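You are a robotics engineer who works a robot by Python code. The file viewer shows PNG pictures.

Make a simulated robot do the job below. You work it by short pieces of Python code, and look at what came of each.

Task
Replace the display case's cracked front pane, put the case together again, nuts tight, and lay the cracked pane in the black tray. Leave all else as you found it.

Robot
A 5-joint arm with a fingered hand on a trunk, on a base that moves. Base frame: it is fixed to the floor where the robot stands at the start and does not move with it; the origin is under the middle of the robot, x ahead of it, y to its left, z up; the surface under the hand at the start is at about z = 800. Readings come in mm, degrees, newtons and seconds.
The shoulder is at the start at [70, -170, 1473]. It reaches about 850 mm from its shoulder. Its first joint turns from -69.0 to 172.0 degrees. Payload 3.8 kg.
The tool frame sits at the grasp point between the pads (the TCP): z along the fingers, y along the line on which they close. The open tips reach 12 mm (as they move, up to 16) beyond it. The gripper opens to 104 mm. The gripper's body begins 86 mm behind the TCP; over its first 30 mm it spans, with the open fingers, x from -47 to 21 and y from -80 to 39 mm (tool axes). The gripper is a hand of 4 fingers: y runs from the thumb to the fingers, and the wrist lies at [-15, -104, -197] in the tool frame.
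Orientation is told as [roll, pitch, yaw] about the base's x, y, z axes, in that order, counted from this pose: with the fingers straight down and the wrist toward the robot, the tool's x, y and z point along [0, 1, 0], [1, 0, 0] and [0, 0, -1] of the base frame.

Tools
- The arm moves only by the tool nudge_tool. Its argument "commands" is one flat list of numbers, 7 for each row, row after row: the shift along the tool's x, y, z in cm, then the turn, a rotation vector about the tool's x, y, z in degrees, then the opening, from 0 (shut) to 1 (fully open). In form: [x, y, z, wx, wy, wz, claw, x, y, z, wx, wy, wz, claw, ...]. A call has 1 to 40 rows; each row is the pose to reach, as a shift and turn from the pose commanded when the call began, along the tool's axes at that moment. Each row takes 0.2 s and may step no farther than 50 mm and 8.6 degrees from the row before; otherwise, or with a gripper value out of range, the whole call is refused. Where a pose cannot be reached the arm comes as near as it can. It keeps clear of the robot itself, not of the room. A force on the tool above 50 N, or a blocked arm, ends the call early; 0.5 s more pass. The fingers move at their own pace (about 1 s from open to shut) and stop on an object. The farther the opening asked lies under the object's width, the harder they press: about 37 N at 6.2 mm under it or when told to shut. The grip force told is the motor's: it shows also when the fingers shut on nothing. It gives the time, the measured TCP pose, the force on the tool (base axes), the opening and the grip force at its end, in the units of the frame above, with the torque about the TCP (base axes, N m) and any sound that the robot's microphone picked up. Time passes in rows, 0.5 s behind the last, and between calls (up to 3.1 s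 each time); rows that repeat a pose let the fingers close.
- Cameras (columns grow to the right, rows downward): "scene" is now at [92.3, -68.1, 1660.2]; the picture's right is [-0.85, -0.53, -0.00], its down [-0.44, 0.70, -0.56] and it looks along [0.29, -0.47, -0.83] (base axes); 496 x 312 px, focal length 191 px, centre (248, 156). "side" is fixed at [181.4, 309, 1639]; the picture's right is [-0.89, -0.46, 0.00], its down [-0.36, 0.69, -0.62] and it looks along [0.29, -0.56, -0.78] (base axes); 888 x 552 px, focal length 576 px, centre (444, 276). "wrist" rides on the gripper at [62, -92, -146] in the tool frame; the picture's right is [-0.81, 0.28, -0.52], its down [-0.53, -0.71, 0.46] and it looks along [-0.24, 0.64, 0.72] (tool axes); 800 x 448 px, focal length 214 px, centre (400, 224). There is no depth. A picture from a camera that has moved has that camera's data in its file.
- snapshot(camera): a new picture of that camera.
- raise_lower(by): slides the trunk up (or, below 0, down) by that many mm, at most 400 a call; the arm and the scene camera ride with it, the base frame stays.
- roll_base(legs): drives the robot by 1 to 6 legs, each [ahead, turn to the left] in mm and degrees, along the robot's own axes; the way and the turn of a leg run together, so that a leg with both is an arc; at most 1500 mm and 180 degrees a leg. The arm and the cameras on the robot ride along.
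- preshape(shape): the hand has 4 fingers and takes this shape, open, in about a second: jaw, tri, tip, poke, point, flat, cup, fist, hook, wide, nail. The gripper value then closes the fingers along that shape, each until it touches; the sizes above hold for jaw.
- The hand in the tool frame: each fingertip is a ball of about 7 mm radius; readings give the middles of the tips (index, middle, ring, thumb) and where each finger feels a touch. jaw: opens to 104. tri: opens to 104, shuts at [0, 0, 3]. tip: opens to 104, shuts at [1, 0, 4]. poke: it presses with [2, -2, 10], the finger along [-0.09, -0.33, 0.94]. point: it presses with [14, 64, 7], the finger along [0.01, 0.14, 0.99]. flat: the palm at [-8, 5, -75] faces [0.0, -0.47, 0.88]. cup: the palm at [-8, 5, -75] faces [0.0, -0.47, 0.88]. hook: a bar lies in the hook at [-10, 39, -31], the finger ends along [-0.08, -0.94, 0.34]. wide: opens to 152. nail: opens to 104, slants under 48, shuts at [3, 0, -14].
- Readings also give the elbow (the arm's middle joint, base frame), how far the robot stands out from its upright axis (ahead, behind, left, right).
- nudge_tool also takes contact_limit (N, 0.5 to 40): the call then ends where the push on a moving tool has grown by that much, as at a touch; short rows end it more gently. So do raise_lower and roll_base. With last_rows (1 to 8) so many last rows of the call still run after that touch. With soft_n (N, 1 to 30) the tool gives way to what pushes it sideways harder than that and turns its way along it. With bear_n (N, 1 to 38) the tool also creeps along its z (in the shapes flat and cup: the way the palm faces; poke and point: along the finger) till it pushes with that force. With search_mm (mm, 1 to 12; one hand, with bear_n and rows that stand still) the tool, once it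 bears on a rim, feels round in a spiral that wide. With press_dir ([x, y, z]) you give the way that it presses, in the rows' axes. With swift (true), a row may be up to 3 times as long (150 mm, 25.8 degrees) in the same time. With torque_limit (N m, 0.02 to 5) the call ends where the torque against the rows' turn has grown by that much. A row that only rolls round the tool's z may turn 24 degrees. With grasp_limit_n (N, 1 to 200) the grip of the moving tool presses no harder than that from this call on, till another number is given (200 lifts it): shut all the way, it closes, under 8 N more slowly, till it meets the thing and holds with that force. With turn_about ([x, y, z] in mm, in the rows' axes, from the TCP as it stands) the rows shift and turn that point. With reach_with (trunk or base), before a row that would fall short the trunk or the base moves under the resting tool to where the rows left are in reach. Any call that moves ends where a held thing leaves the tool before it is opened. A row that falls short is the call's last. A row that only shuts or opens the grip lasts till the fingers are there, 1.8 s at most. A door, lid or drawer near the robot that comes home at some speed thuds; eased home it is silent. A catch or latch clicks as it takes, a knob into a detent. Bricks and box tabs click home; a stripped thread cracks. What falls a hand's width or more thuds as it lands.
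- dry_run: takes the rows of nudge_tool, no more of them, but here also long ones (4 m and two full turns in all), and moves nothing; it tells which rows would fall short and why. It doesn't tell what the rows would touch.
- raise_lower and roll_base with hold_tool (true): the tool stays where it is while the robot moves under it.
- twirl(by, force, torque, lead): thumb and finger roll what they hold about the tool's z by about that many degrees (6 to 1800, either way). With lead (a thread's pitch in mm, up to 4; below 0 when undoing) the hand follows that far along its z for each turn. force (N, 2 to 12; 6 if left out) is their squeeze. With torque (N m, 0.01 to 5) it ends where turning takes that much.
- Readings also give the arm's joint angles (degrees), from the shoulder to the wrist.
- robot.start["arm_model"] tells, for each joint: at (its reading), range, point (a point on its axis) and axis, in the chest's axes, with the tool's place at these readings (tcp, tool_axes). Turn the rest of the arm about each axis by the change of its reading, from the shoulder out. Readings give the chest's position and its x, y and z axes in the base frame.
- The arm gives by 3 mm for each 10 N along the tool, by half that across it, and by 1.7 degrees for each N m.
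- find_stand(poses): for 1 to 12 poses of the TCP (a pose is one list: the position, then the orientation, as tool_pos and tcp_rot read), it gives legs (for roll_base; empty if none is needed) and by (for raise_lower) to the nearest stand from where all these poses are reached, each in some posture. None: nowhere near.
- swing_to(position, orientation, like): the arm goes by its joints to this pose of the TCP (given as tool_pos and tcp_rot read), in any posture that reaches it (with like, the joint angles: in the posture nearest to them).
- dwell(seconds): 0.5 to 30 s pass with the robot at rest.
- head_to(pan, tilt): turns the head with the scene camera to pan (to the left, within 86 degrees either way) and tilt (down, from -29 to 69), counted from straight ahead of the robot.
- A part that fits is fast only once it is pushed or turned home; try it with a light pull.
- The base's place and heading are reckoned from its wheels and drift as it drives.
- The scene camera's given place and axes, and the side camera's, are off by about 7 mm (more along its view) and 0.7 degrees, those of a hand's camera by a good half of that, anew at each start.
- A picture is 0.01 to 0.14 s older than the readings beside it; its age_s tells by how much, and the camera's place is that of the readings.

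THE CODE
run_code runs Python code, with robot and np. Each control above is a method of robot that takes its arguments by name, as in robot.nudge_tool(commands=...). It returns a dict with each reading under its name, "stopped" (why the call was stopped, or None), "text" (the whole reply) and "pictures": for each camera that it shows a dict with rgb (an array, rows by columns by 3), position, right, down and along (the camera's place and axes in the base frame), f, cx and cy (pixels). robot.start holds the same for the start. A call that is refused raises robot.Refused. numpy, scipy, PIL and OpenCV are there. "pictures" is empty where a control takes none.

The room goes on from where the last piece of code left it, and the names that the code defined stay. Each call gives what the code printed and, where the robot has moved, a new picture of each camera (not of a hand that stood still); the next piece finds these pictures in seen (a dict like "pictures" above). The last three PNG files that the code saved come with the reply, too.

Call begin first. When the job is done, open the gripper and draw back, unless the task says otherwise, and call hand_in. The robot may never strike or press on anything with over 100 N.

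Request:
begin()

```text
The code runs in /workdir/runs/start0.
time_s: 0.0
tool_pos: [349.3, -486.0, 1013.1]
tcp_rot: [0.0, 0.0, -0.1]
contact_force: [0.0, 0.2, 0.7]
moment: [0.01, 0.03, -0.01]
width: 103.8
grasp_force: 0.0
shape: jaw
fingertips: [[6.1, 58.3, 2.7], [-10.8, 58.8, 3.8], [-28.3, 59.2, 0.6], [-0.1, -58.6, 2.1]]
joint angles: [-53.0, 86.6, 0.0, 97.4, 0.0, -7.4, 86.6]
elbow: [73.5, -509.2, 1438.9]
trunk travel left (down, up): [-925.0, 15.0]
robot x, y, heading: [0.7, 1.0, -0.0]
stands out: [424.0, 272.0, 309.0, 575.0]
chest position: [-0.0, -0.2, 1473.7]
chest axes: [[1.0, 0.0, 0.0], [0.0, 1.0, 0.0003], [0.0, -0.0003, 1.0]]
head pan, tilt: [-58.0, 56.2]
at 0 s; pictures: scene, wrist, side
```

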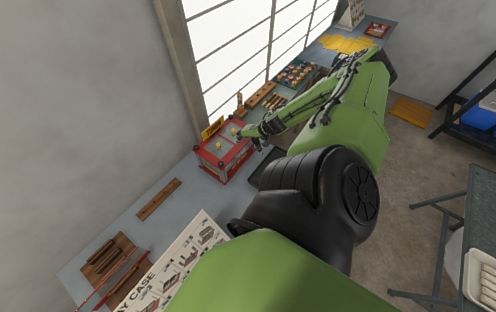

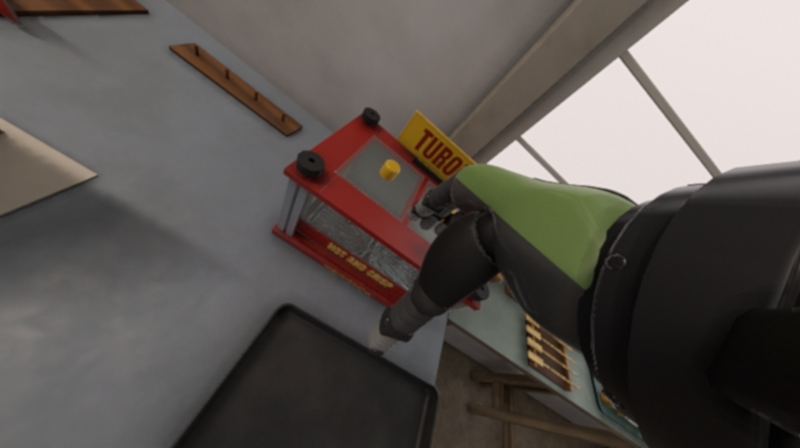

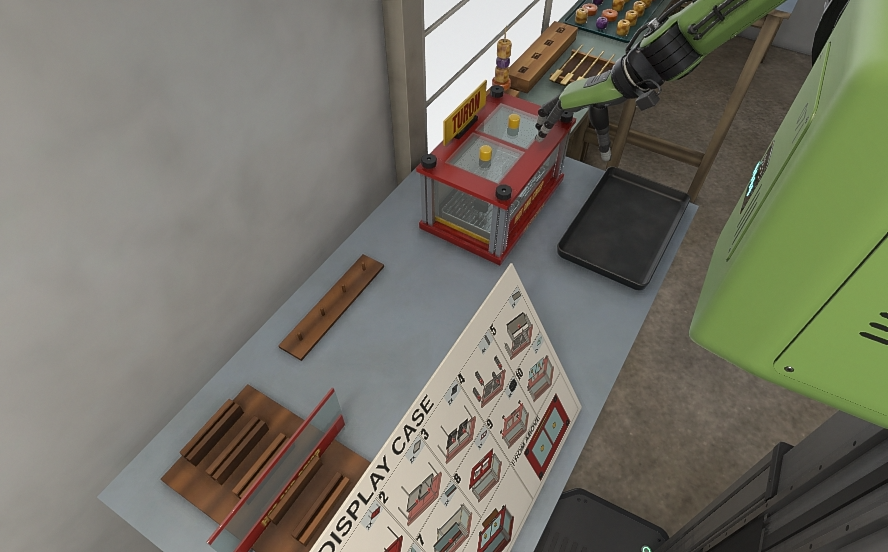

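```python
import numpy as np, cv2, json
from PIL import Image
print(robot.start.keys())
for k,v in robot.start.items():
    if k not in('pictures','text'): print(k,v)
P=robot.start['pictures']
for k,v in P.items():
    print(k,{a:b for a,b in v.items() if a!='rgb'})
def crop(p,x0,y0,x1,y1,s,name):
    im=p['rgb'] if isinstance(p,dict) else p
    c=im[y0:y1,x0:x1]
    c=cv2.resize(c,None,fx=s,fy=s,interpolation=cv2.INTER_CUBIC)
    Image.fromarray(c).save(name)
crop(P['side'],400,40,640,280,4,'a.png')
crop(P['side'],300,250,600,552,4,'b.png')
crop(P['side'],140,240,400,552,3,'c.png')
```

```text
dict_keys(['stopped', 'text', 'time_s', 'tool_pos', 'tcp_rot', 'contact_force', 'moment', 'width', 'grasp_force', 'shape', 'fingertips', 'joint angles', 'elbow', 'trunk travel left (down, up)', 'robot x, y, heading', 'stands out', 'chest position', 'chest axes', 'head pan, tilt', 'pictures', 'arm_model'])
stopped None
time_s 0.0
tool_pos [349.3, -486.0, 1013.1]
tcp_rot [0.0, 0.0, -0.1]
contact_force [0.0, 0.2, 0.7]
moment [0.01, 0.03, -0.01]
width 103.8
grasp_force 0.0
shape jaw
fingertips [[6.1, 58.3, 2.7], [-10.8, 58.8, 3.8], [-28.3, 59.2, 0.6], [-0.1, -58.6, 2.1]]
joint angles [-53.0, 86.6, 0.0, 97.4, 0.0, -7.4, 86.6]
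elbow [73.5, -509.2, 1438.9]
trunk travel left (down, up) [-925.0, 15.0]
robot x, y, heading [0.7, 1.0, -0.0]
stands out [424.0, 272.0, 309.0, 575.0]
chest position [-0.0, -0.2, 1473.7]
chest axes [[1.0, 0.0, 0.0], [0.0, 1.0, 0.0003], [0.0, -0.0003, 1.0]]
head pan, tilt [-58.0, 56.2]
arm_model {'at': [-53.0, 86.61, 0.0, 97.38, 0.0, -7.39, 86.61], 'range': [[-66.0, 170.0], [-23.0, 147.0], [0.0, 0.0], [2.0, 144.0], [0.0, 0.0], [-115.0, 115.0], [-172.0, 172.0]], 'point': [[70.0, -100.0, 0.1], [70.0, -169.1, 0.1], [65.2, -270.8, -3.5], [71.8, -508.1, -35.5], [127.4, -525.8, -111.0], [243.6, -501.1, -262.8], [276.7, -501.2, -306.8]], 'axis': [[0.0, -1.0, 0.0003], [-0.6018, 0.0002, 0.7986], [0.0, 0.0, 0.0], [0.7972, -0.0589, 0.6008], [0.0, 0.0, 0.0], [0.7972, -0.0589, 0.6008], [0.6018, -0.0003, -0.7986]], 'slides': [False, False, False, False, False, False, False], 'tcp': [348.1, -486.2, -460.1], 'tool_axes': [[0.0001, 1.0, -0.0004], [1.0, -0.0001, 0.0], [0.0, -0.0004, -1.0]]}
scene {'position': array([  92.3,  -68.1, 1660.2]), 'right': array([-8.481e-01, -5.298e-01, -1.000e-04]), 'down': array([-0.4403,  0.705 , -0.5561]), 'along': array([ 0.2947, -0.4716, -0.8311]), 'f': 191.2, 'cx': 248.0, 'cy': 156.0, 'age_s': 0.028}
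wrist {'position': array([ 256.3, -425.2, 1158.5]), 'right': array([ 0.274 , -0.8108,  0.5171]), 'down': array([-0.7144, -0.5316, -0.4549]), 'along': array([ 0.6438, -0.2448, -0.725 ]), 'f': 213.5, 'cx': 400.0, 'cy': 224.0, 'age_s': 0.05}
side {'position': array([ 181.4,  309. , 1639. ]), 'right': array([-0.8893, -0.4574,  0.    ]), 'down': array([-0.3571,  0.6943, -0.6248]), 'along': array([ 0.2858, -0.5556, -0.7808]), 'f': 575.9, 'cx': 444.0, 'cy': 276.0, 'age_s': 0.047}
at 0 s; pictures: a.png, b.png, c.png
```

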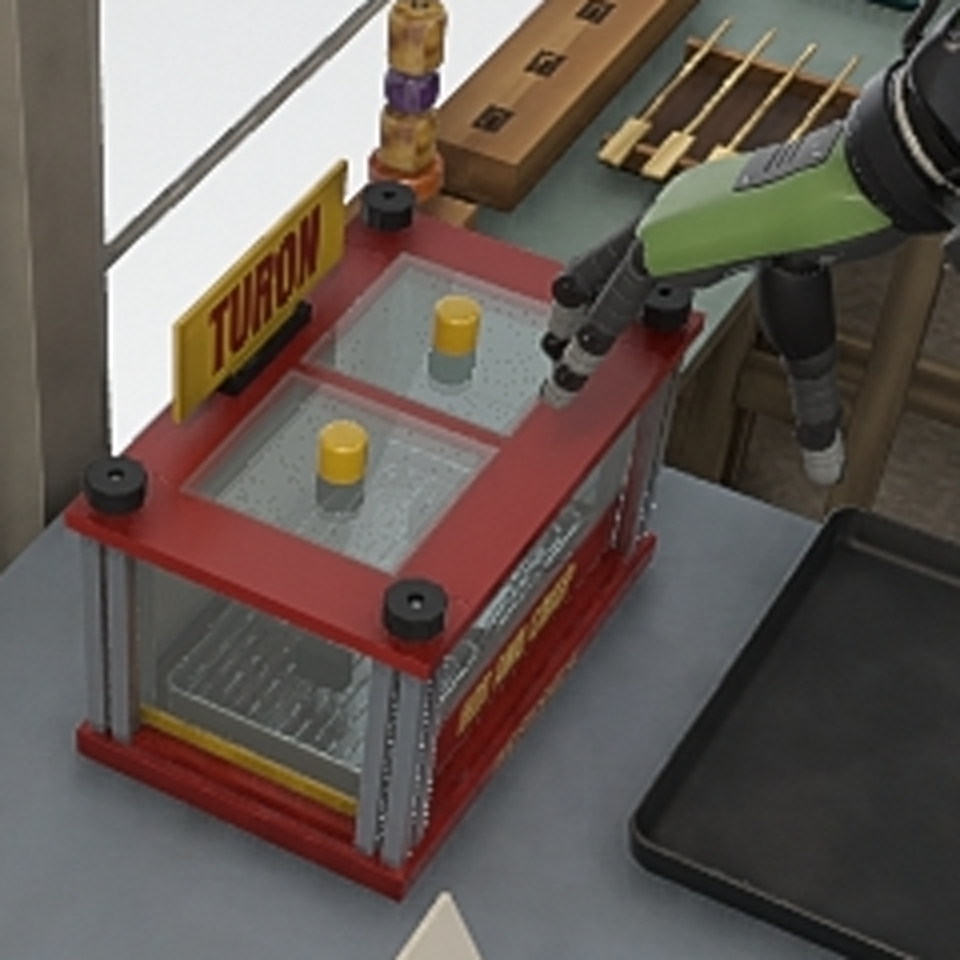

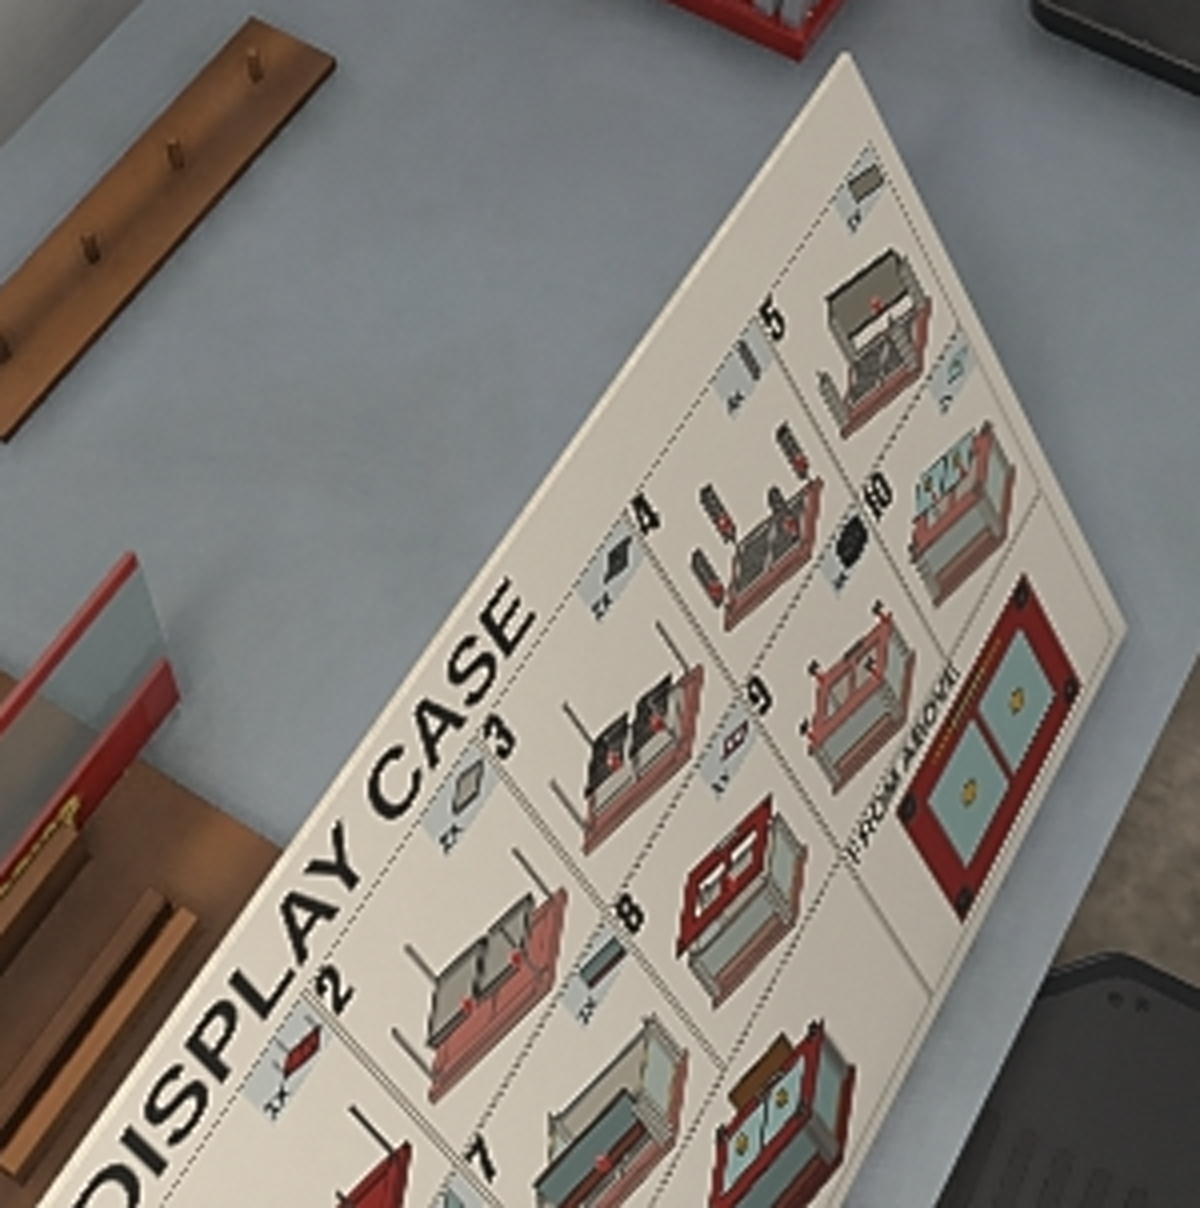

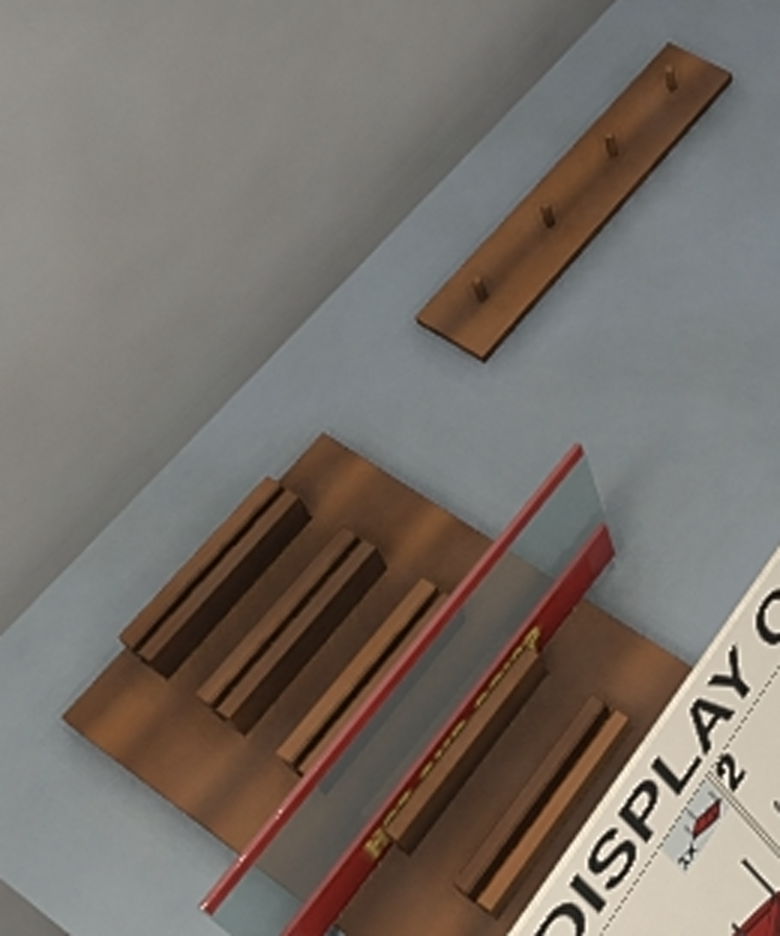

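```python
def ray(p,u,v):
    d=np.array(p['along'])+(u-p['cx'])/p['f']*np.array(p['right'])+(v-p['cy'])/p['f']*np.array(p['down'])
    return np.array(p['position'],float),d/np.linalg.norm(d)
def onz(p,u,v,z):
    o,d=ray(p,u,v); return o+d*(z-o[2])/d[2]
def proj(p,X):
    X=np.array(X,float)-p['position']; a=X@p['along']
    return np.array([p['cx']+p['f']*(X@p['right'])/a,p['cy']+p['f']*(X@p['down'])/a])
def tri(obs):
    A=np.zeros((3,3));b=np.zeros(3)
    for p,u,v in obs:
        o,d=ray(p,u,v);M=np.eye(3)-np.outer(d,d);A+=M;b+=M@o
    X=np.linalg.solve(A,b)
    return X,[np.round(proj(p,X)-[u,v],1) for p,u,v in obs]
np.set_printoptions(precision=1,suppress=True)
S=P['side'];W=P['wrist'];C=P['scene']
for n,u,v in [('case base FL',500,264),('case base BL',420,226),('case base FR',563,178),('tray a',558,250),('tray b',642,290),('tray c',690,195),('tray d',610,168),('table corner',98,497),('table corner2',698,205),('peg board',279,347),('pb',302,360),('pb',384,265),('pb',363,254),('rack',161,479),('rack',248,385),('sheet low',581,410)]:
    print(n,onz(S,u,v,800))
print('nut FL',tri([(S,503.5,190),(W,310,160)]))
print('nut BL',tri([(S,428.7,159),(W,371,113)]))
print('knob L',tri([(S,486,149),(W,391,165)]))
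r=robot.head_to(pan=0,tilt=50)
print(r['text'])
s=robot.snapshot(camera='scene')
crop(s['pictures']['scene'],0,0,496,312,3,'a.png')
```

```text
case base FL [ 407.3 -362.5  800. ]
case base BL [ 590.  -380.2  800. ]
case base FR [ 383.9 -646.7  800. ]
tray a [ 321.7 -446.3  800. ]
tray b [ 151.2 -424.6  800. ]
tray c [ 128.3 -718.5  800. ]
tray d [ 303.3 -724.7  800. ]
table corner [742.9 297.2 800. ]
table corner2 [ 107.  -695.9  800. ]
peg board [667.1 -22.5 800. ]
pb [617.3 -19.6 800. ]
pb [ 601.8 -259.8  800. ]
pb [ 651.9 -264.9  800. ]
rack [681.7 236.8 800. ]
rack [667.5  58.4 800. ]
sheet low [ 173.4 -146.5  800. ]
nut FL (array([ 419. , -368.5,  980.5]), [array([-0.3, -0.4]), array([-0.7,  0.5])])
nut BL (array([ 566. , -380.1,  981.2]), [array([-0.1, -0.2]), array([-0.2,  0.1])])
knob L (array([ 485. , -442.8,  987.4]), [array([0. , 0.1]), array([ 0.1, -0. ])])
time_s: 1.7
tool_pos: [349.3, -486.0, 1013.1]
tcp_rot: [0.0, 0.0, -0.1]
contact_force: [-0.6, 0.2, -0.4]
moment: [0.01, -0.01, -0.02]
width: 103.8
grasp_force: 0.0
shape: jaw
fingertips: [[6.1, 58.3, 2.7], [-10.8, 58.8, 3.8], [-28.3, 59.2, 0.6], [-0.1, -58.6, 2.1]]
joint angles: [-53.0, 86.6, 0.0, 97.4, 0.0, -7.4, 86.6]
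elbow: [73.5, -509.2, 1438.9]
trunk travel left (down, up): [-925.0, 15.0]
robot x, y, heading: [0.7, 1.0, -0.0]
stands out: [424.0, 272.0, 309.0, 575.0]
chest position: [-0.0, -0.2, 1473.7]
chest axes: [[1.0, 0.0, 0.0], [0.0, 1.0, 0.0003], [0.0, -0.0003, 1.0]]
head pan, tilt: [-0.1, 50.1]
at 2 s; pictures: scene, wrist, side, a.png
```

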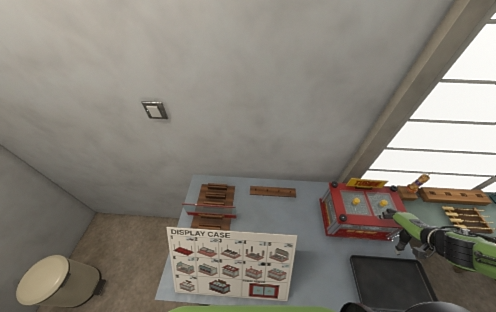

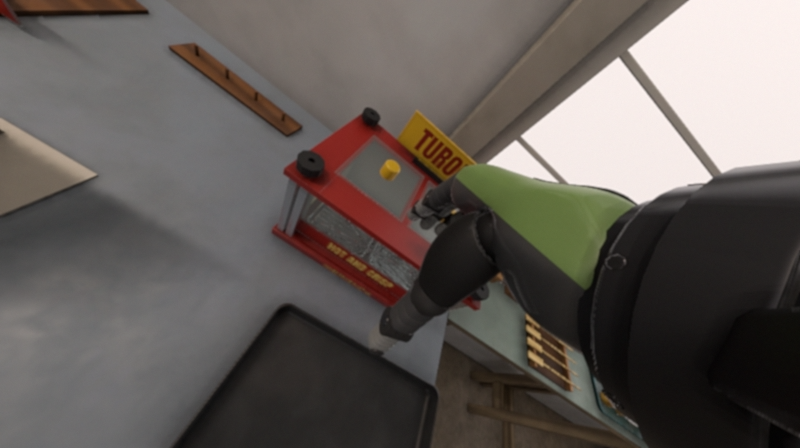

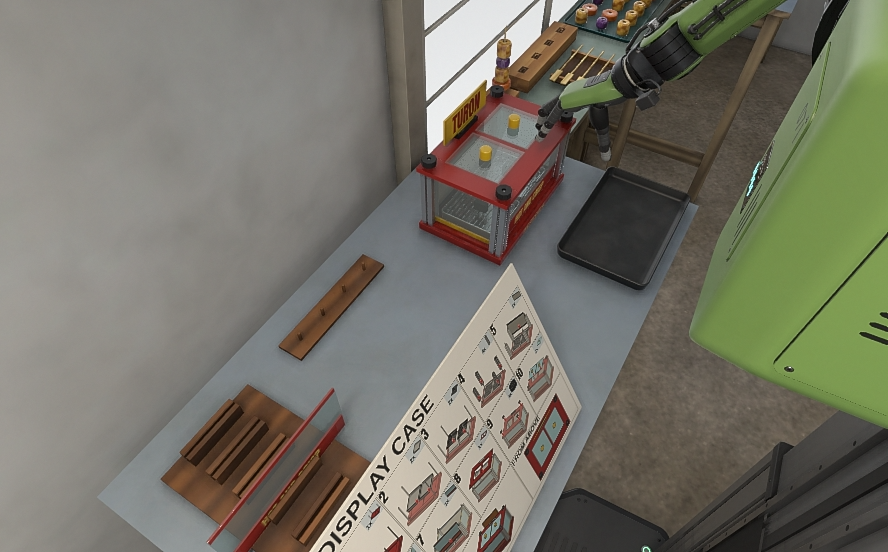

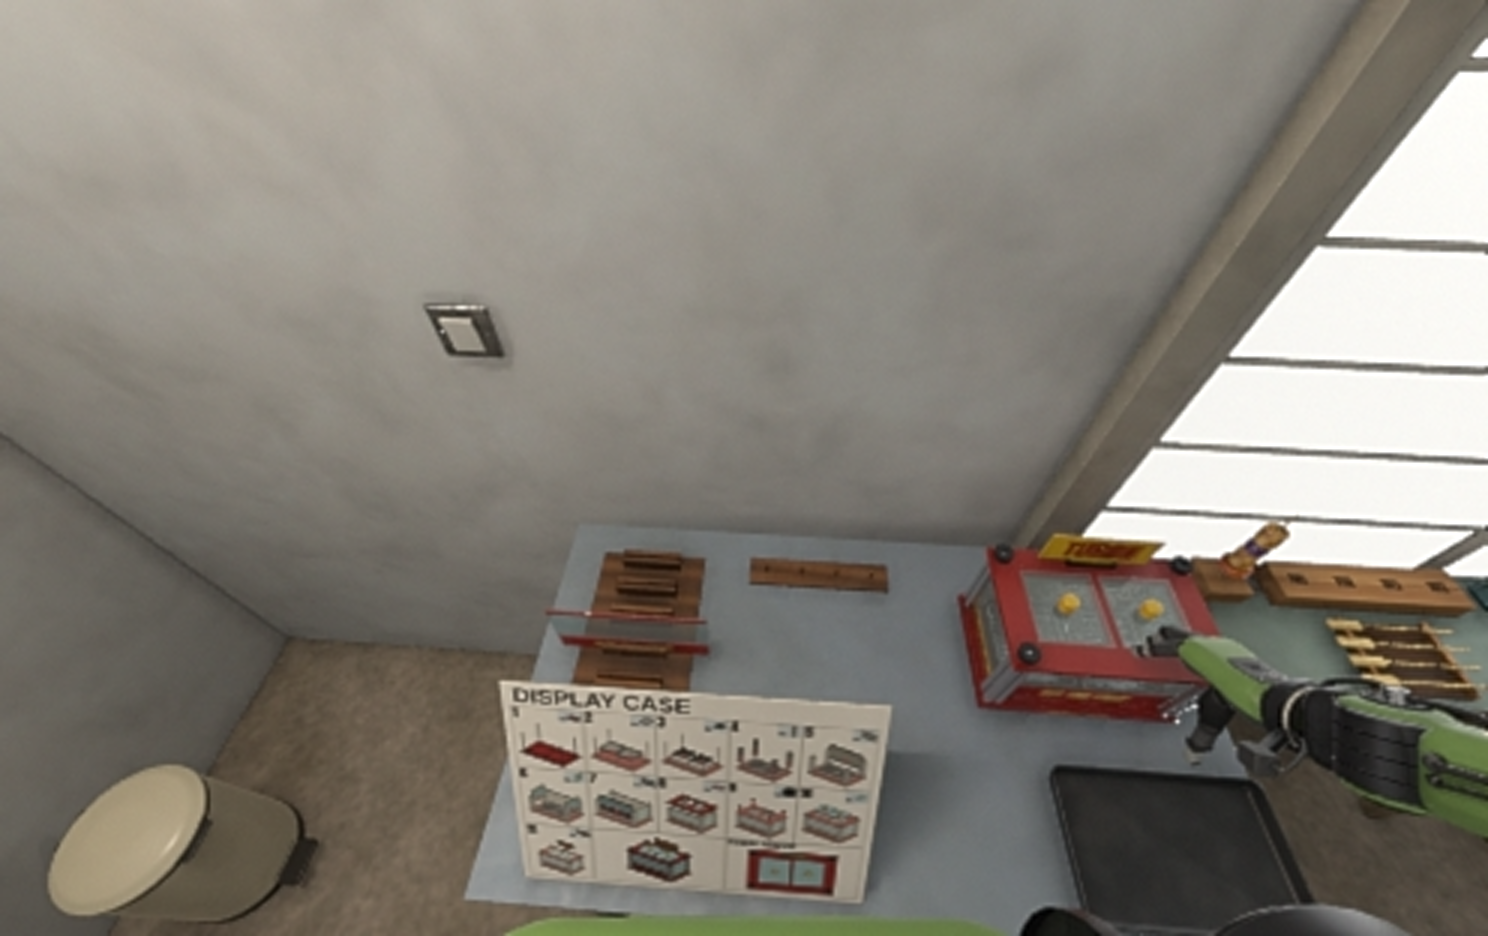

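```python
import time
from scipy.spatial.transform import Rotation as Rot
from scipy.optimize import least_squares
AM=robot.start['arm_model']
JI=[0,1,3,5,6]
q0=np.array([AM['at'][i] for i in JI]); QR=np.array([AM['range'][i] for i in JI])
PT=np.array([AM['point'][i] for i in JI]); AX=np.array([AM['axis'][i] for i in JI]); AX/=np.linalg.norm(AX,axis=1)[:,None]
R0=np.array([[0,1,0],[1,0,0],[0,0,-1.]])
TA=np.array(AM['tool_axes']).T
def rv(a,deg): return cv2.Rodrigues(np.array(a,float)*np.radians(deg))[0]
def fk(q,full=False):
    R=np.eye(3);t=np.zeros(3);pts=[]
    for i in range(5):
        pts.append(R@PT[i]+t)
        Ri=rv(AX[i],q[i]-q0[i]); t=t+R@(PT[i]-Ri@PT[i]); R=R@Ri
    p=R@np.array(AM['tcp'])+t
    if full: return p,R@TA,pts
    return p,R@TA
def rpy2R(rpy): return Rot.from_euler('xyz',rpy,degrees=True).as_matrix()@R0
def R2rpy(R): return Rot.from_matrix(R@R0.T).as_euler('xyz',degrees=True)
print(fk(q0))
for pose in ([410,-505,960,0,0,-4.7],[410,-505,1130,0,0,-4.7],[500,150,950,0,0,-4.7],[419,-368,975,0,0,0]):
    try: print(pose,robot.find_stand(poses=[pose]))
    except Exception as e: print(e)
d=robot.dry_run(commands=[0,0,-5,0,0,0,1, 0,5,-5,0,0,0,1, 10,5,-5,0,0,0,1])
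print(d)
src=np.float32([[514,264],[581,410],[499,552],[305,552]])
crop(P['side'],400,260,590,552,5,'b.png')
```

```text
(array([ 348.1, -486.2, -460.1]), array([[ 0.,  1.,  0.],
       [ 1., -0., -0.],
       [-0.,  0., -1.]]))
[410, -505, 960, 0, 0, -4.7] {'stopped': None, 'text': 'legs: [[0.0, -90.0], [75.0, 0.0], [0.0, 105.0]]\nby: 0.0', 'legs': [[0.0, -90.0], [75.0, 0.0], [0.0, 105.0]], 'by': 0.0, 'pictures': {}}
[410, -505, 1130, 0, 0, -4.7] {'stopped': None, 'text': 'legs: [[0.0, -90.0], [225.0, 0.0], [0.0, 90.0]]\nby: 0.0', 'legs': [[0.0, -90.0], [225.0, 0.0], [0.0, 90.0]], 'by': 0.0, 'pictures': {}}
[500, 150, 950, 0, 0, -4.7] {'stopped': None, 'text': 'legs: [[0.0, -45.0], [-212.1, 0.0], [0.0, 75.0]]\nby: -200.0', 'legs': [[0.0, -45.0], [-212.1, 0.0], [0.0, 75.0]], 'by': -200.0, 'pictures': {}}
[419, -368, 975, 0, 0, 0] {'stopped': None, 'text': 'legs: [[-150.0, 0.0]]\nby: -200.0', 'legs': [[-150.0, 0.0]], 'by': -200.0, 'pictures': {}}
{'stopped': None, 'text': "would fall short: row 1, 2, 3 (row 1: the arm can't take that pose from this posture; short by 50.0 mm and 0.0 degrees; no clear posture reaches the last pose from here; it does with the tool turned by [-30.0, 0.0, 0.0] degrees about the base axes; with reach_with the robot looks for a place from which the rows are in reach)\nfingertips at the last pose, as now bent (base frame): [[456.0, -380.0, 1060.0], [457.0, -397.0, 1059.0], [457.0, -414.0, 1063.0], [339.0, -386.0, 1061.0]]", 'would fall short': "row 1, 2, 3 (row 1: the arm can't take that pose from this posture; short by 50.0 mm and 0.0 degrees; no clear posture reaches the last pose from here; it does with the tool turned by [-30.0, 0.0, 0.0] degrees about the base axes; with reach_with the robot looks for a place from which the rows are in reach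)", 'fingertips at the last pose, as now bent (base frame)': [[456.0, -380.0, 1060.0], [457.0, -397.0, 1059.0], [457.0, -414.0, 1063.0], [339.0, -386.0, 1061.0]], 'pictures': {}}
at 2 s; pictures: scene, wrist, side, b.png
```

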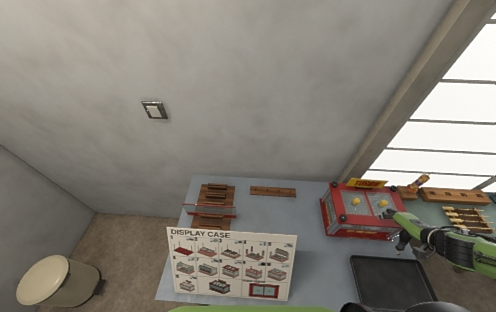

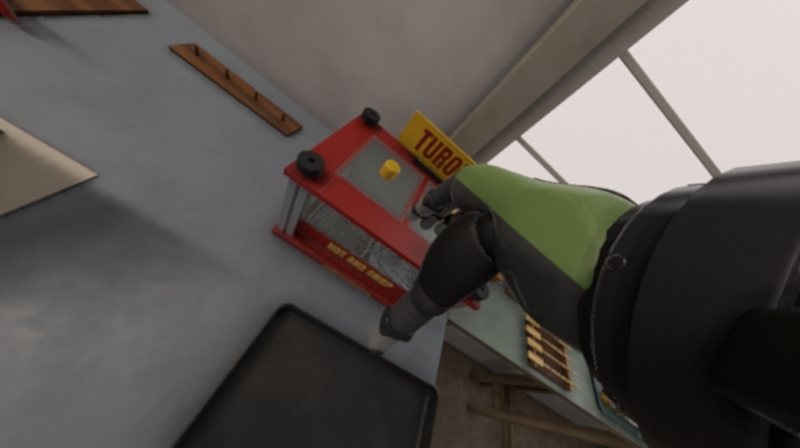

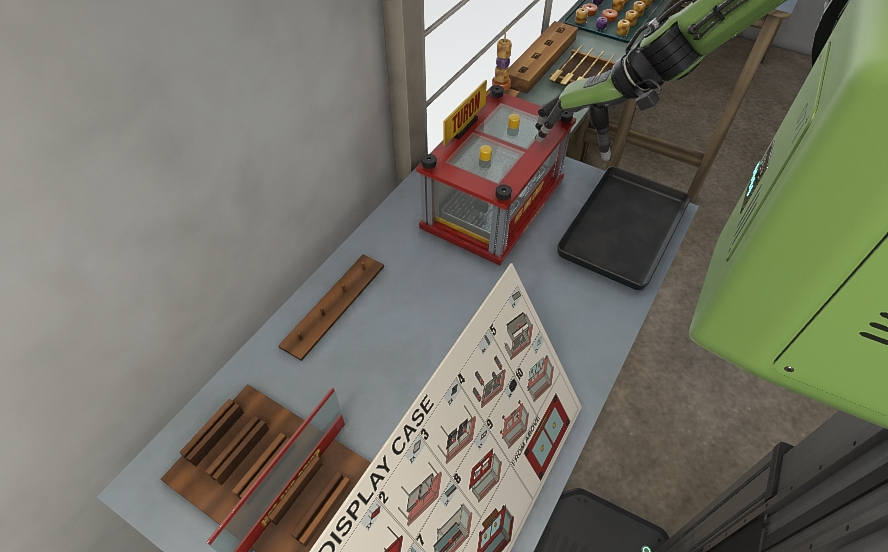

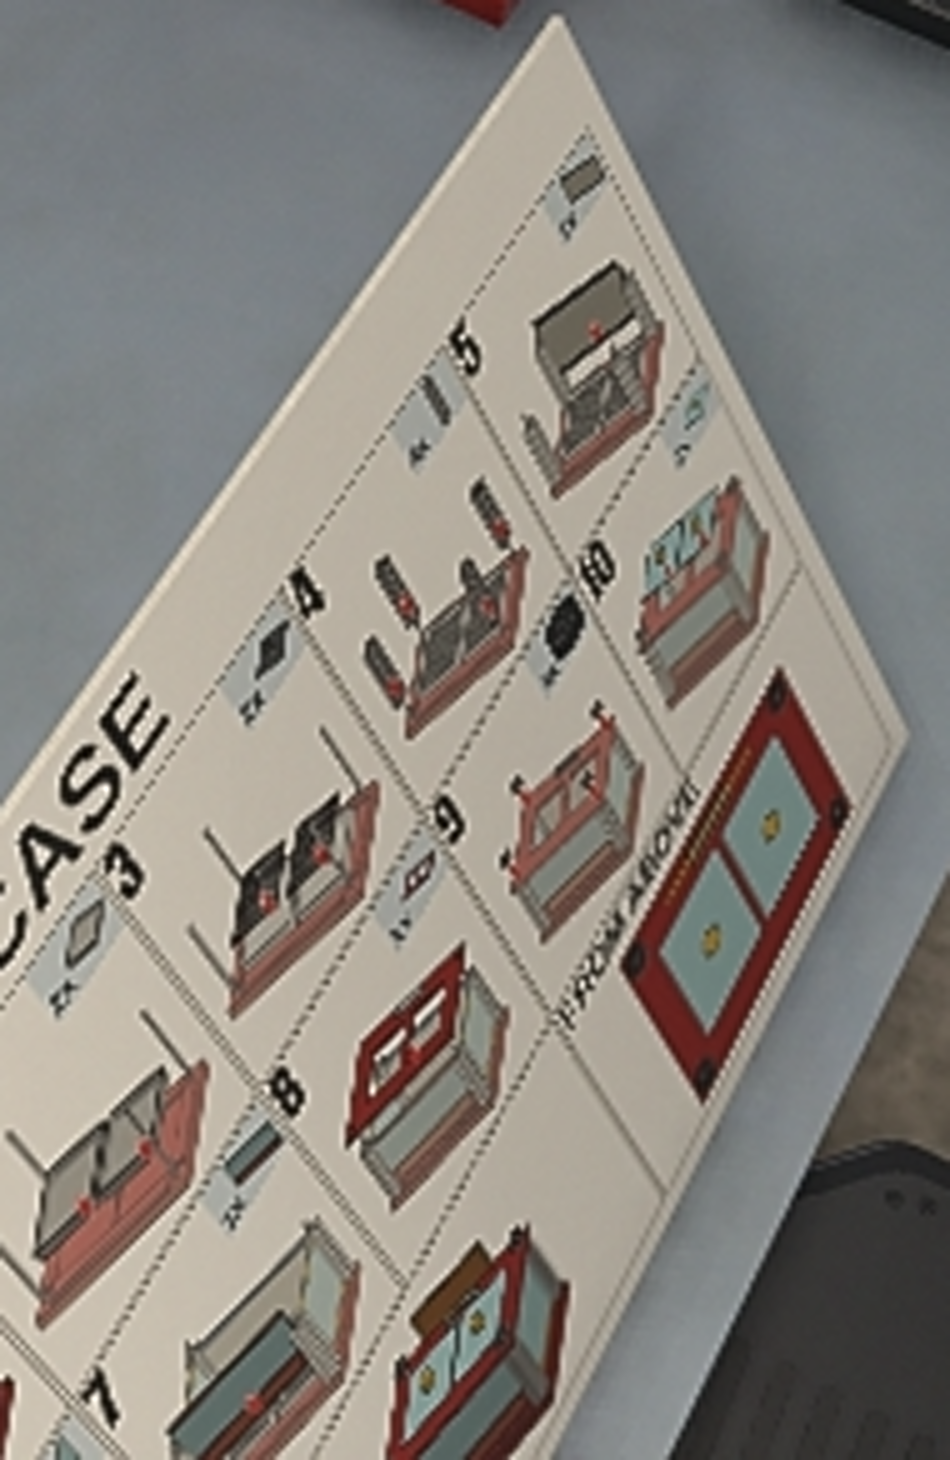

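```python
def ik6(p,R,seed,dz0=None):
    # p: x,y in chest frame; returns q, tcp z rel. chest
    def f(q):
        pp,RR=fk(q); return np.r_[(pp-p)[:2]/5,Rot.from_matrix(RR@R.T).as_rotvec()*57.3]
    s=least_squares(f,np.clip(seed,QR[:,0]+1e-3,QR[:,1]-1e-3),bounds=(QR[:,0],QR[:,1]),xtol=1e-7,ftol=1e-7,max_nfev=60)
    return s.x,fk(s.x)[0][2],np.linalg.norm(s.fun)
# analytic search: wrist point and roll axis
p0,R00,pts0=fk(q0,True)
Wt=R00.T@(PT[3]-p0); At=R00.T@AX[4]
print('wrist in tool',Wt,At, 'roll pt',R00.T@(PT[4]-p0))
print('elbow offsets along its axis',(PT[2]-PT[1])@AX[2],(PT[3]-PT[1])@AX[2],(PT[4]-PT[1])@AX[2], AX[2]@AX[1])
print(fk([0,0,0,0,0],True))
seeds=[np.array(s,float) for s in ([-53,86,97,-7,86],[0,0,90,-30,0],[30,20,60,-30,20],[-30,40,100,-20,40],[60,60,50,-40,80],[100,100,60,-60,150],[20,-10,70,-30,-20])]
def sols(x,y,R):
    out=[]
    for s in seeds:
        q,z,e=ik6(np.array([x,y,0.]),R,s)
        if e<0.05 and not any(abs(z-o[1])<3 for o in out): out.append((q,z))
    return sorted(out,key=lambda o:o[1])
t=time.time()
for yaw in (0,):
  for x in (350,450,550):
    for y in (-600,-500,-400,-300,-200,-155,-100):
        print(yaw,x,y,[(np.round(q).tolist(),round(z)) for q,z in sols(x,y,rpy2R([0,0,yaw]))])
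print(time.time()-t)
```

```text
wrist in tool [ -15.  -104.5 -197.3] [0.  0.6 0.8] roll pt [ -15.1  -71.4 -153.3]
elbow offsets along its axis 0.013580287294015825 -0.0016000338490708887 -0.04359092217571222 3.214188142913769e-05
(array([  34.7, -154.3, -843.4]), array([[ 0. ,  0.8, -0.6],
       [ 1. , -0. , -0. ],
       [-0. , -0.6, -0.8]]), [array([  70. , -100. ,    0.1]), array([  70. , -169.1,    0.1]), array([  99.6, -169.2, -339.5]), array([  70. , -169.3, -622.9]), array([  69.9, -169.3, -678. ])])
0 350 -600 [([-53.0, 90.0, 74.0, 16.0, 90.0], -433)]
0 350 -500 [([-53.0, 87.0, 95.0, -5.0, 87.0], -459)]
0 350 -400 [([-53.0, 89.0, 115.0, -25.0, 89.0], -439)]
0 350 -300 [([-53.0, 104.0, 138.0, -48.0, 104.0], -369)]
0 350 -200 []
0 350 -155 []
0 350 -100 []
0 450 -600 [([-53.0, 106.0, 70.0, 20.0, 106.0], -347)]
0 450 -500 [([-53.0, 107.0, 91.0, -1.0, 107.0], -382)]
0 450 -400 [([-53.0, 115.0, 110.0, -20.0, 115.0], -373)]
0 450 -300 [([-53.0, 133.0, 125.0, -35.0, 133.0], -337)]
0 450 -200 []
0 450 -155 []
0 450 -100 []
0 550 -600 [([-53.0, 123.0, 54.0, 36.0, 123.0], -215)]
0 550 -500 [([-53.0, 125.0, 79.0, 11.0, 125.0], -293)]
0 550 -400 [([-53.0, 133.0, 96.0, -6.0, 133.0], -308)]
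0 550 -300 []
0 550 -200 []
0 550 -155 []
0 550 -100 []
10.760877847671509
at 2 s; pictures: none, as the robot has not moved
```

```python
for row in ([0,0,-.5],[0,0,-1],[0,0,-2],[0,0,.5],[0,0,1],[0,0,2],[0,0,3],[0,0,5],[0,0,8],[0,0,12],[0,1,0],[0,3,0],[0,5,0],[0,-3,0],[3,0,0],[-3,0,0]):
    d=robot.dry_run(commands=row+[0,0,0,1]); print(row,d['text'].split('\n')[0][:260])
```

```text
[0, 0, -0.5] would fall short: row 1 (row 1: the arm can't take that pose from this posture; short by 5.0 mm and 0.0 degrees; no clear posture reaches the last pose from here; it does with the base -300.0 mm ahead and 0.0 to the left and the trunk moved by -300.0; it does 
[0, 0, -1] would fall short: row 1 (row 1: the arm can't take that pose from this posture; short by 10.0 mm and 0.0 degrees; no clear posture reaches the last pose from here; it does with the base -200.0 mm ahead and 0.0 to the left and the trunk moved by -150.0; it does
[0, 0, -2] would fall short: row 1 (row 1: the arm can't take that pose from this posture; short by 20.0 mm and 0.0 degrees; no clear posture reaches the last pose from here; it does with the tool turned by [-30.0, 0.0, 0.0] degrees about the base axes; with reach_with t
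[0, 0, 0.5] would fall short: row 1 (row 1: the arm can't take that pose from this posture; short by 4.0 mm and 0.0 degrees; no clear posture reaches the last pose from here; it does with the tool turned by [-30.0, 0.0, 0.0] degrees about the base axes; with reach_with th
[0, 0, 1] would fall short: row 1 (row 1: the arm can't take that pose from this posture; short by 9.0 mm and 0.0 degrees; no clear posture reaches the last pose from here; it does with the tool turned by [11.0, -11.0, 0.0] degrees about the base axes; with reach_with t
[0, 0, 2] would fall short: row 1 (row 1: the arm can't take that pose from this posture; short by 19.0 mm and 0.0 degrees; no clear posture reaches the last pose from here; it does with the tool turned by [-30.0, 0.0, 0.0] degrees about the base axes; with reach_with t
[0, 0, 3] would fall short: row 1 (row 1: the arm can't take that pose from this posture; short by 29.0 mm and 0.0 degrees; no clear posture reaches the last pose from here; with reach_with the robot looks for a place from which the rows are in reach)
[0, 0, 5] would fall short: row 1 (row 1: the arm can't take that pose from this posture; short by 49.0 mm and 0.0 degrees; the last pose is in reach with the trunk moved by -50.0 mm; with reach_with the robot looks for a place from which the rows are in reach)
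[0, 0, 8] would fall short: row 1 (row 1: the arm can't take that pose from this posture; short by 79.0 mm and 0.0 degrees; no clear posture reaches the last pose from here; with reach_with the robot looks for a place from which the rows are in reach)
[0, 0, 12] would fall short: row 1 (row 1: the arm can't take that pose from this posture; short by 119.0 mm and 0.0 degrees; no clear posture reaches the last pose from here; with reach_with the robot looks for a place from which the rows are in reach)
[0, 1, 0] would fall short: row 1 (row 1: the arm can't take that pose from this posture; short by 8.0 mm and 0.0 degrees; no clear posture reaches the last pose from here; it does with the tool turned by [11.0, -11.0, 0.0] degrees about the base axes; with reach_with t
[0, 3, 0] would fall short: row 1 (row 1: the arm can't take that pose from this posture; short by 28.0 mm and 0.0 degrees; no clear posture reaches the last pose from here; with reach_with the robot looks for a place from which the rows are in reach)
[0, 5, 0] would fall short: row 1 (row 1: the arm can't take that pose from this posture; short by 49.0 mm and 0.0 degrees; no clear posture reaches the last pose from here; with reach_with the robot looks for a place from which the rows are in reach)
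[0, -3, 0] would fall short: row 1 (row 1: the arm can't take that pose from this posture; short by 29.0 mm and 0.0 degrees; no clear posture reaches the last pose from here; with reach_with the robot looks for a place from which the rows are in reach)
[3, 0, 0] every row is in reach
[-3, 0, 0] every row is in reach
at 2 s; pictures: scene, wrist, side
```

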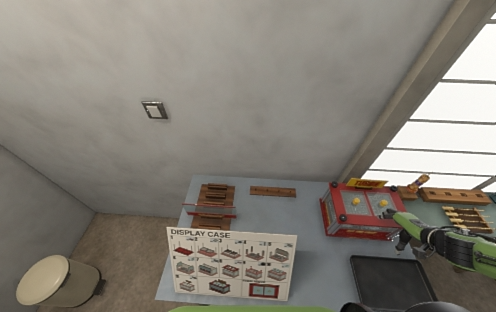

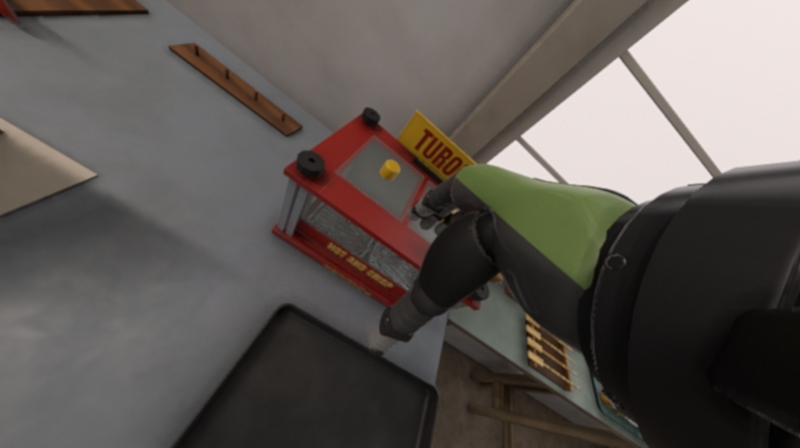

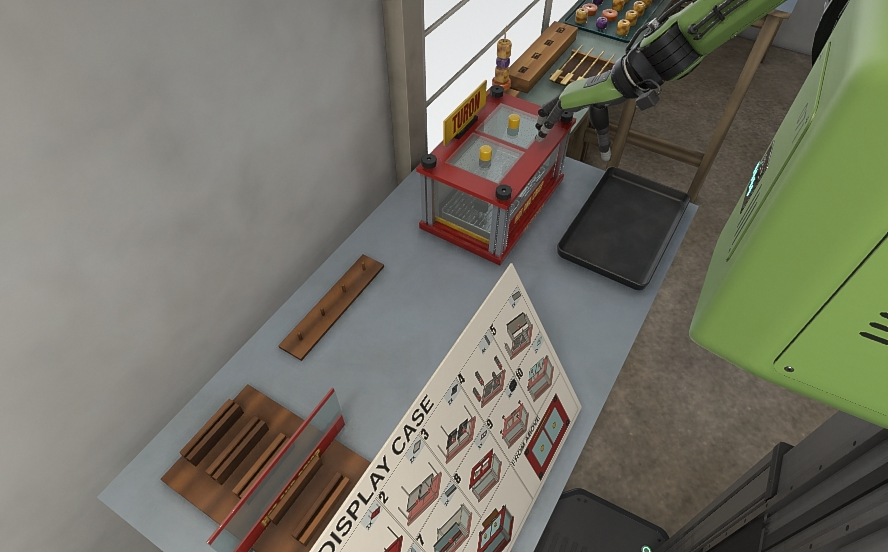

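```python
def show(r):
    ks=['stopped','time_s','tool_pos','tcp_rot','contact_force','moment','width','grasp_force','joint angles','trunk travel left (down, up)','robot x, y, heading']
    print(' | '.join(f"{k}: {r.get(k)}" for k in ks if k in r))
r=robot.nudge_tool(commands=[0,0,-.5,0,0,0,1, 0,0,-1,0,0,0,1]); print(r['text'])
r=robot.nudge_tool(commands=[0,0,1,0,0,0,1, 0,0,2,0,0,0,1]); print(r['text'])
```

```text
time_s: 2.1
tool_pos: [349.1, -486.6, 1013.4]
tcp_rot: [0.0, 0.0, -0.1]
contact_force: [0.5, -1.1, 0.2]
moment: [0.0, -0.02, 0.0]
width: 103.8
grasp_force: 0.1
shape: jaw
fingertips: [[6.1, 58.3, 2.7], [-10.8, 58.8, 3.8], [-28.3, 59.2, 0.6], [-0.1, -58.6, 2.1]]
joint angles: [-53.0, 86.8, 0.0, 97.5, 0.0, -7.5, 86.8]
elbow: [71.6, -511.0, 1436.9]
out of reach, approached as far as the arm can: row 1 (row 1: the arm can't take that pose from this posture; short by 4.0 mm and 0.0 degrees)
joints allow a turn about the tool's z of: [10.0, 0.0]
trunk travel left (down, up): [-925.0, 15.0]
robot x, y, heading: [0.7, 1.0, -0.0]
stands out: [425.0, 272.0, 309.0, 575.0]
chest position: [-0.0, -0.3, 1473.7]
chest axes: [[1.0, 0.0, 0.0], [0.0, 1.0, 0.0003], [0.0, -0.0003, 1.0]]
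head pan, tilt: [0.0, 50.1]
time_s: 2.6
tool_pos: [348.0, -486.8, 1012.8]
tcp_rot: [0.0, 0.0, -0.1]
contact_force: [0.7, 0.0, -0.5]
moment: [0.0, 0.02, -0.03]
width: 103.8
grasp_force: 0.0
shape: jaw
fingertips: [[6.1, 58.3, 2.7], [-10.8, 58.8, 3.8], [-28.3, 59.2, 0.6], [-0.1, -58.6, 2.1]]
joint angles: [-53.0, 86.7, 0.0, 97.5, 0.0, -7.5, 86.7]
elbow: [72.2, -506.7, 1439.6]
out of reach, approached as far as the arm can: row 1 (row 1: the arm can't take that pose from this posture; short by 10.0 mm and 0.0 degrees)
joints allow a turn about the tool's z of: [10.0, 0.0]
trunk travel left (down, up): [-925.0, 15.0]
robot x, y, heading: [0.7, 1.0, -0.0]
stands out: [425.0, 272.0, 309.0, 575.0]
chest position: [-0.0, -0.2, 1473.7]
chest axes: [[1.0, 0.0, 0.0], [0.0, 1.0, 0.0003], [0.0, -0.0003, 1.0]]
head pan, tilt: [0.0, 50.1]
at 3 s; pictures: scene, wrist, side
```

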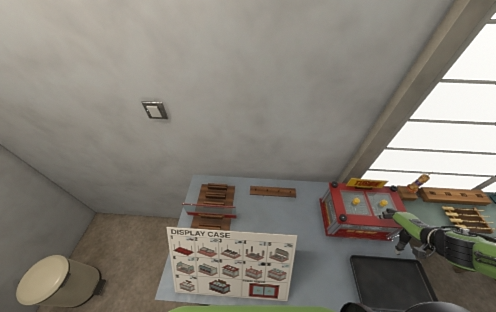

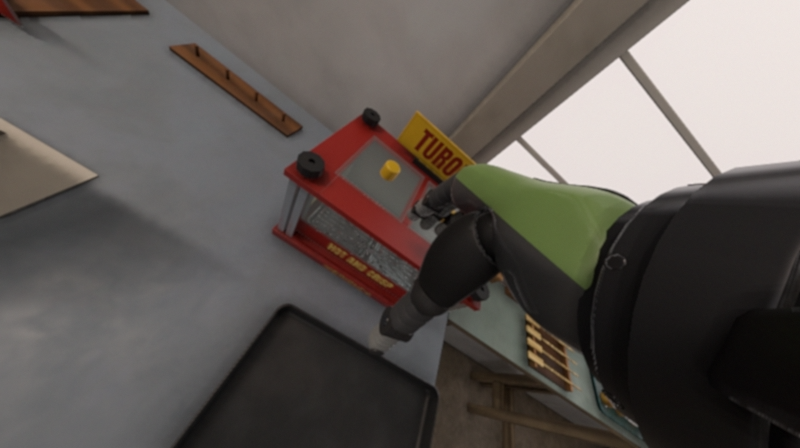

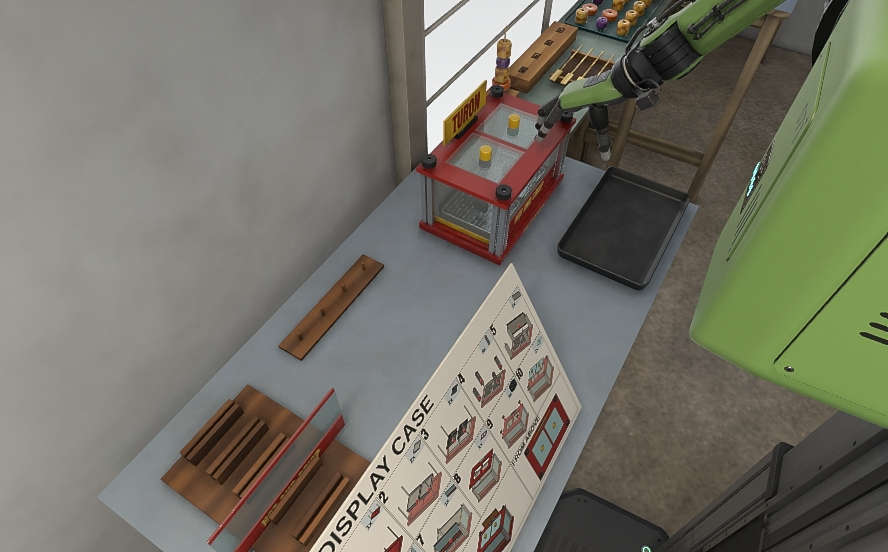

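```python
C2=seen['scene']
print('sheet TR',tri([(S,514,264),(C2,297.3,235.3)]))
print('sheet BR',tri([(S,581,410),(C2,288,300.3)]))
print('sheet BL',onz(C2,175.3,292,800))
print('pane top R',tri([(S,333.3,388.5),(C2,235.3,207.3)]))
print('pane top L',tri([(S,208.5,543),(C2,182,204)]))
print('pane bot R',tri([(S,345,425),(C2,236.3,218)]))
print('sign TL',tri([(S,443.7,120.5),(C2,351,178.3)]),'TR',tri([(S,486,80.5),(C2,388,181.5)]))
print('table FL',onz(C2,156,300,800),'BL',onz(C2,193.3,175,800))
SH=PT[1].copy(); SH[2]=0.1
_,Rz0,ptz=fk([0,0,0,0,0],True)
Ue=ptz[2]-ptz[1]; Fe=ptz[3]-ptz[2]
L1=np.hypot(Ue[0],Ue[2]);L2=np.hypot(Fe[0],Fe[2]);al1=np.arctan2(Ue[0],-Ue[2]);al2=np.arctan2(Fe[0],-Fe[2])
print(L1,L2,np.degrees([al1,al2]))
def aik(p,R,sgn):
    """returns constraint residual and q for chest-frame pose"""
    Wp=p+R@Wt; a=R@At; w=Wp-SH; D=np.linalg.norm(w)
    if D>L1+L2-0.01 or D<abs(L1-L2)+1: return None
    n=np.cross(w,a); 
    if np.linalg.norm(n)<1e-6: return None
    n=sgn*n/np.linalg.norm(n)   # y' axis of upper arm
    ang=np.arccos((L1**2+D**2-L2**2)/(2*L1*D)); bend=np.pi-np.arccos((L1**2+L2**2-D**2)/(2*L1*L2))
    wh=w/D; t=np.cross(-n,wh)   # direction of positive flexion
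    k=ang+al1
    down=np.cos(k)*wh-np.sin(k)*t; xp=np.cross(n,-down)
    q4=np.degrees(bend+al1-al2)
    q1=np.degrees(np.arctan2(xp[2],xp[0])); 
    m=np.array([np.sin(np.radians(q1)),0,-np.cos(np.radians(q1))])
    q2=np.degrees(np.arctan2(-down[1],down@m))
    q6=np.degrees(np.arctan2(a@xp,a@down))-q4; q6=(q6+180)%360-180
    q7=np.degrees(np.arctan2(R[:,0]@np.cross(a,n),R[:,0]@n))
    return xp[1],np.array([q1,q2,q4,q6,q7])
for s in (1,-1): print(aik(p0,R00,s))
print(q0)
q=np.array([20,30,60,-40,25.]); pp,RR=fk(q); print([aik(pp,RR,s) for s in (1,-1)])
```

```text
sheet TR (array([ 318.6, -146.9, 1080.8]), [array([-1.6, -1.2]), array([-0. ,  0.9])])
sheet BR (array([ 176.9, -144.1,  805.8]), [array([-2. , -1.3]), array([-0. ,  1.2])])
sheet BL [205.8 269.8 800. ]
pane top R (array([480. ,  51.1, 936.3]), [array([1.3, 1.1]), array([ 0. , -0.6])])
pane top L (array([502.9, 278. , 920.9]), [array([1.9, 1.5]), array([ 0.1, -0.7])])
pane bot R (array([479.2,  52.3, 824.5]), [array([0.7, 0.6]), array([ 0. , -0.3])])
sign TL (array([ 540.2, -392. , 1059.6]), [array([1.3, 1.3]), array([-0. , -0.8])]) TR (array([ 523.7, -522.4, 1063.7]), [array([1.3, 1.4]), array([-0. , -0.9])])
table FL [182.1 334.2 800. ] BL [729.3 298.6 800. ]
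340.86886401085513 285.00793474123486 [ 5. -6.]
(np.float64(-0.9967083845009739), array([ 173.5,  175.6,   97.4, -100.6,  -93.4]))
(np.float64(-0.0002097612699922466), array([-53. ,  86.6,  97.4,  -7.4,  86.6]))
[-53.   86.6  97.4  -7.4  86.6]
[(np.float64(0.0010539578500860791), array([ 20. ,  30. ,  60. , -40. ,  25.1])), (np.float64(-0.4074194222067129), array([-109.6,  162.9,   60. ,  -25.6, -154.9]))]
at 3 s; pictures: none, as the robot has not moved
```

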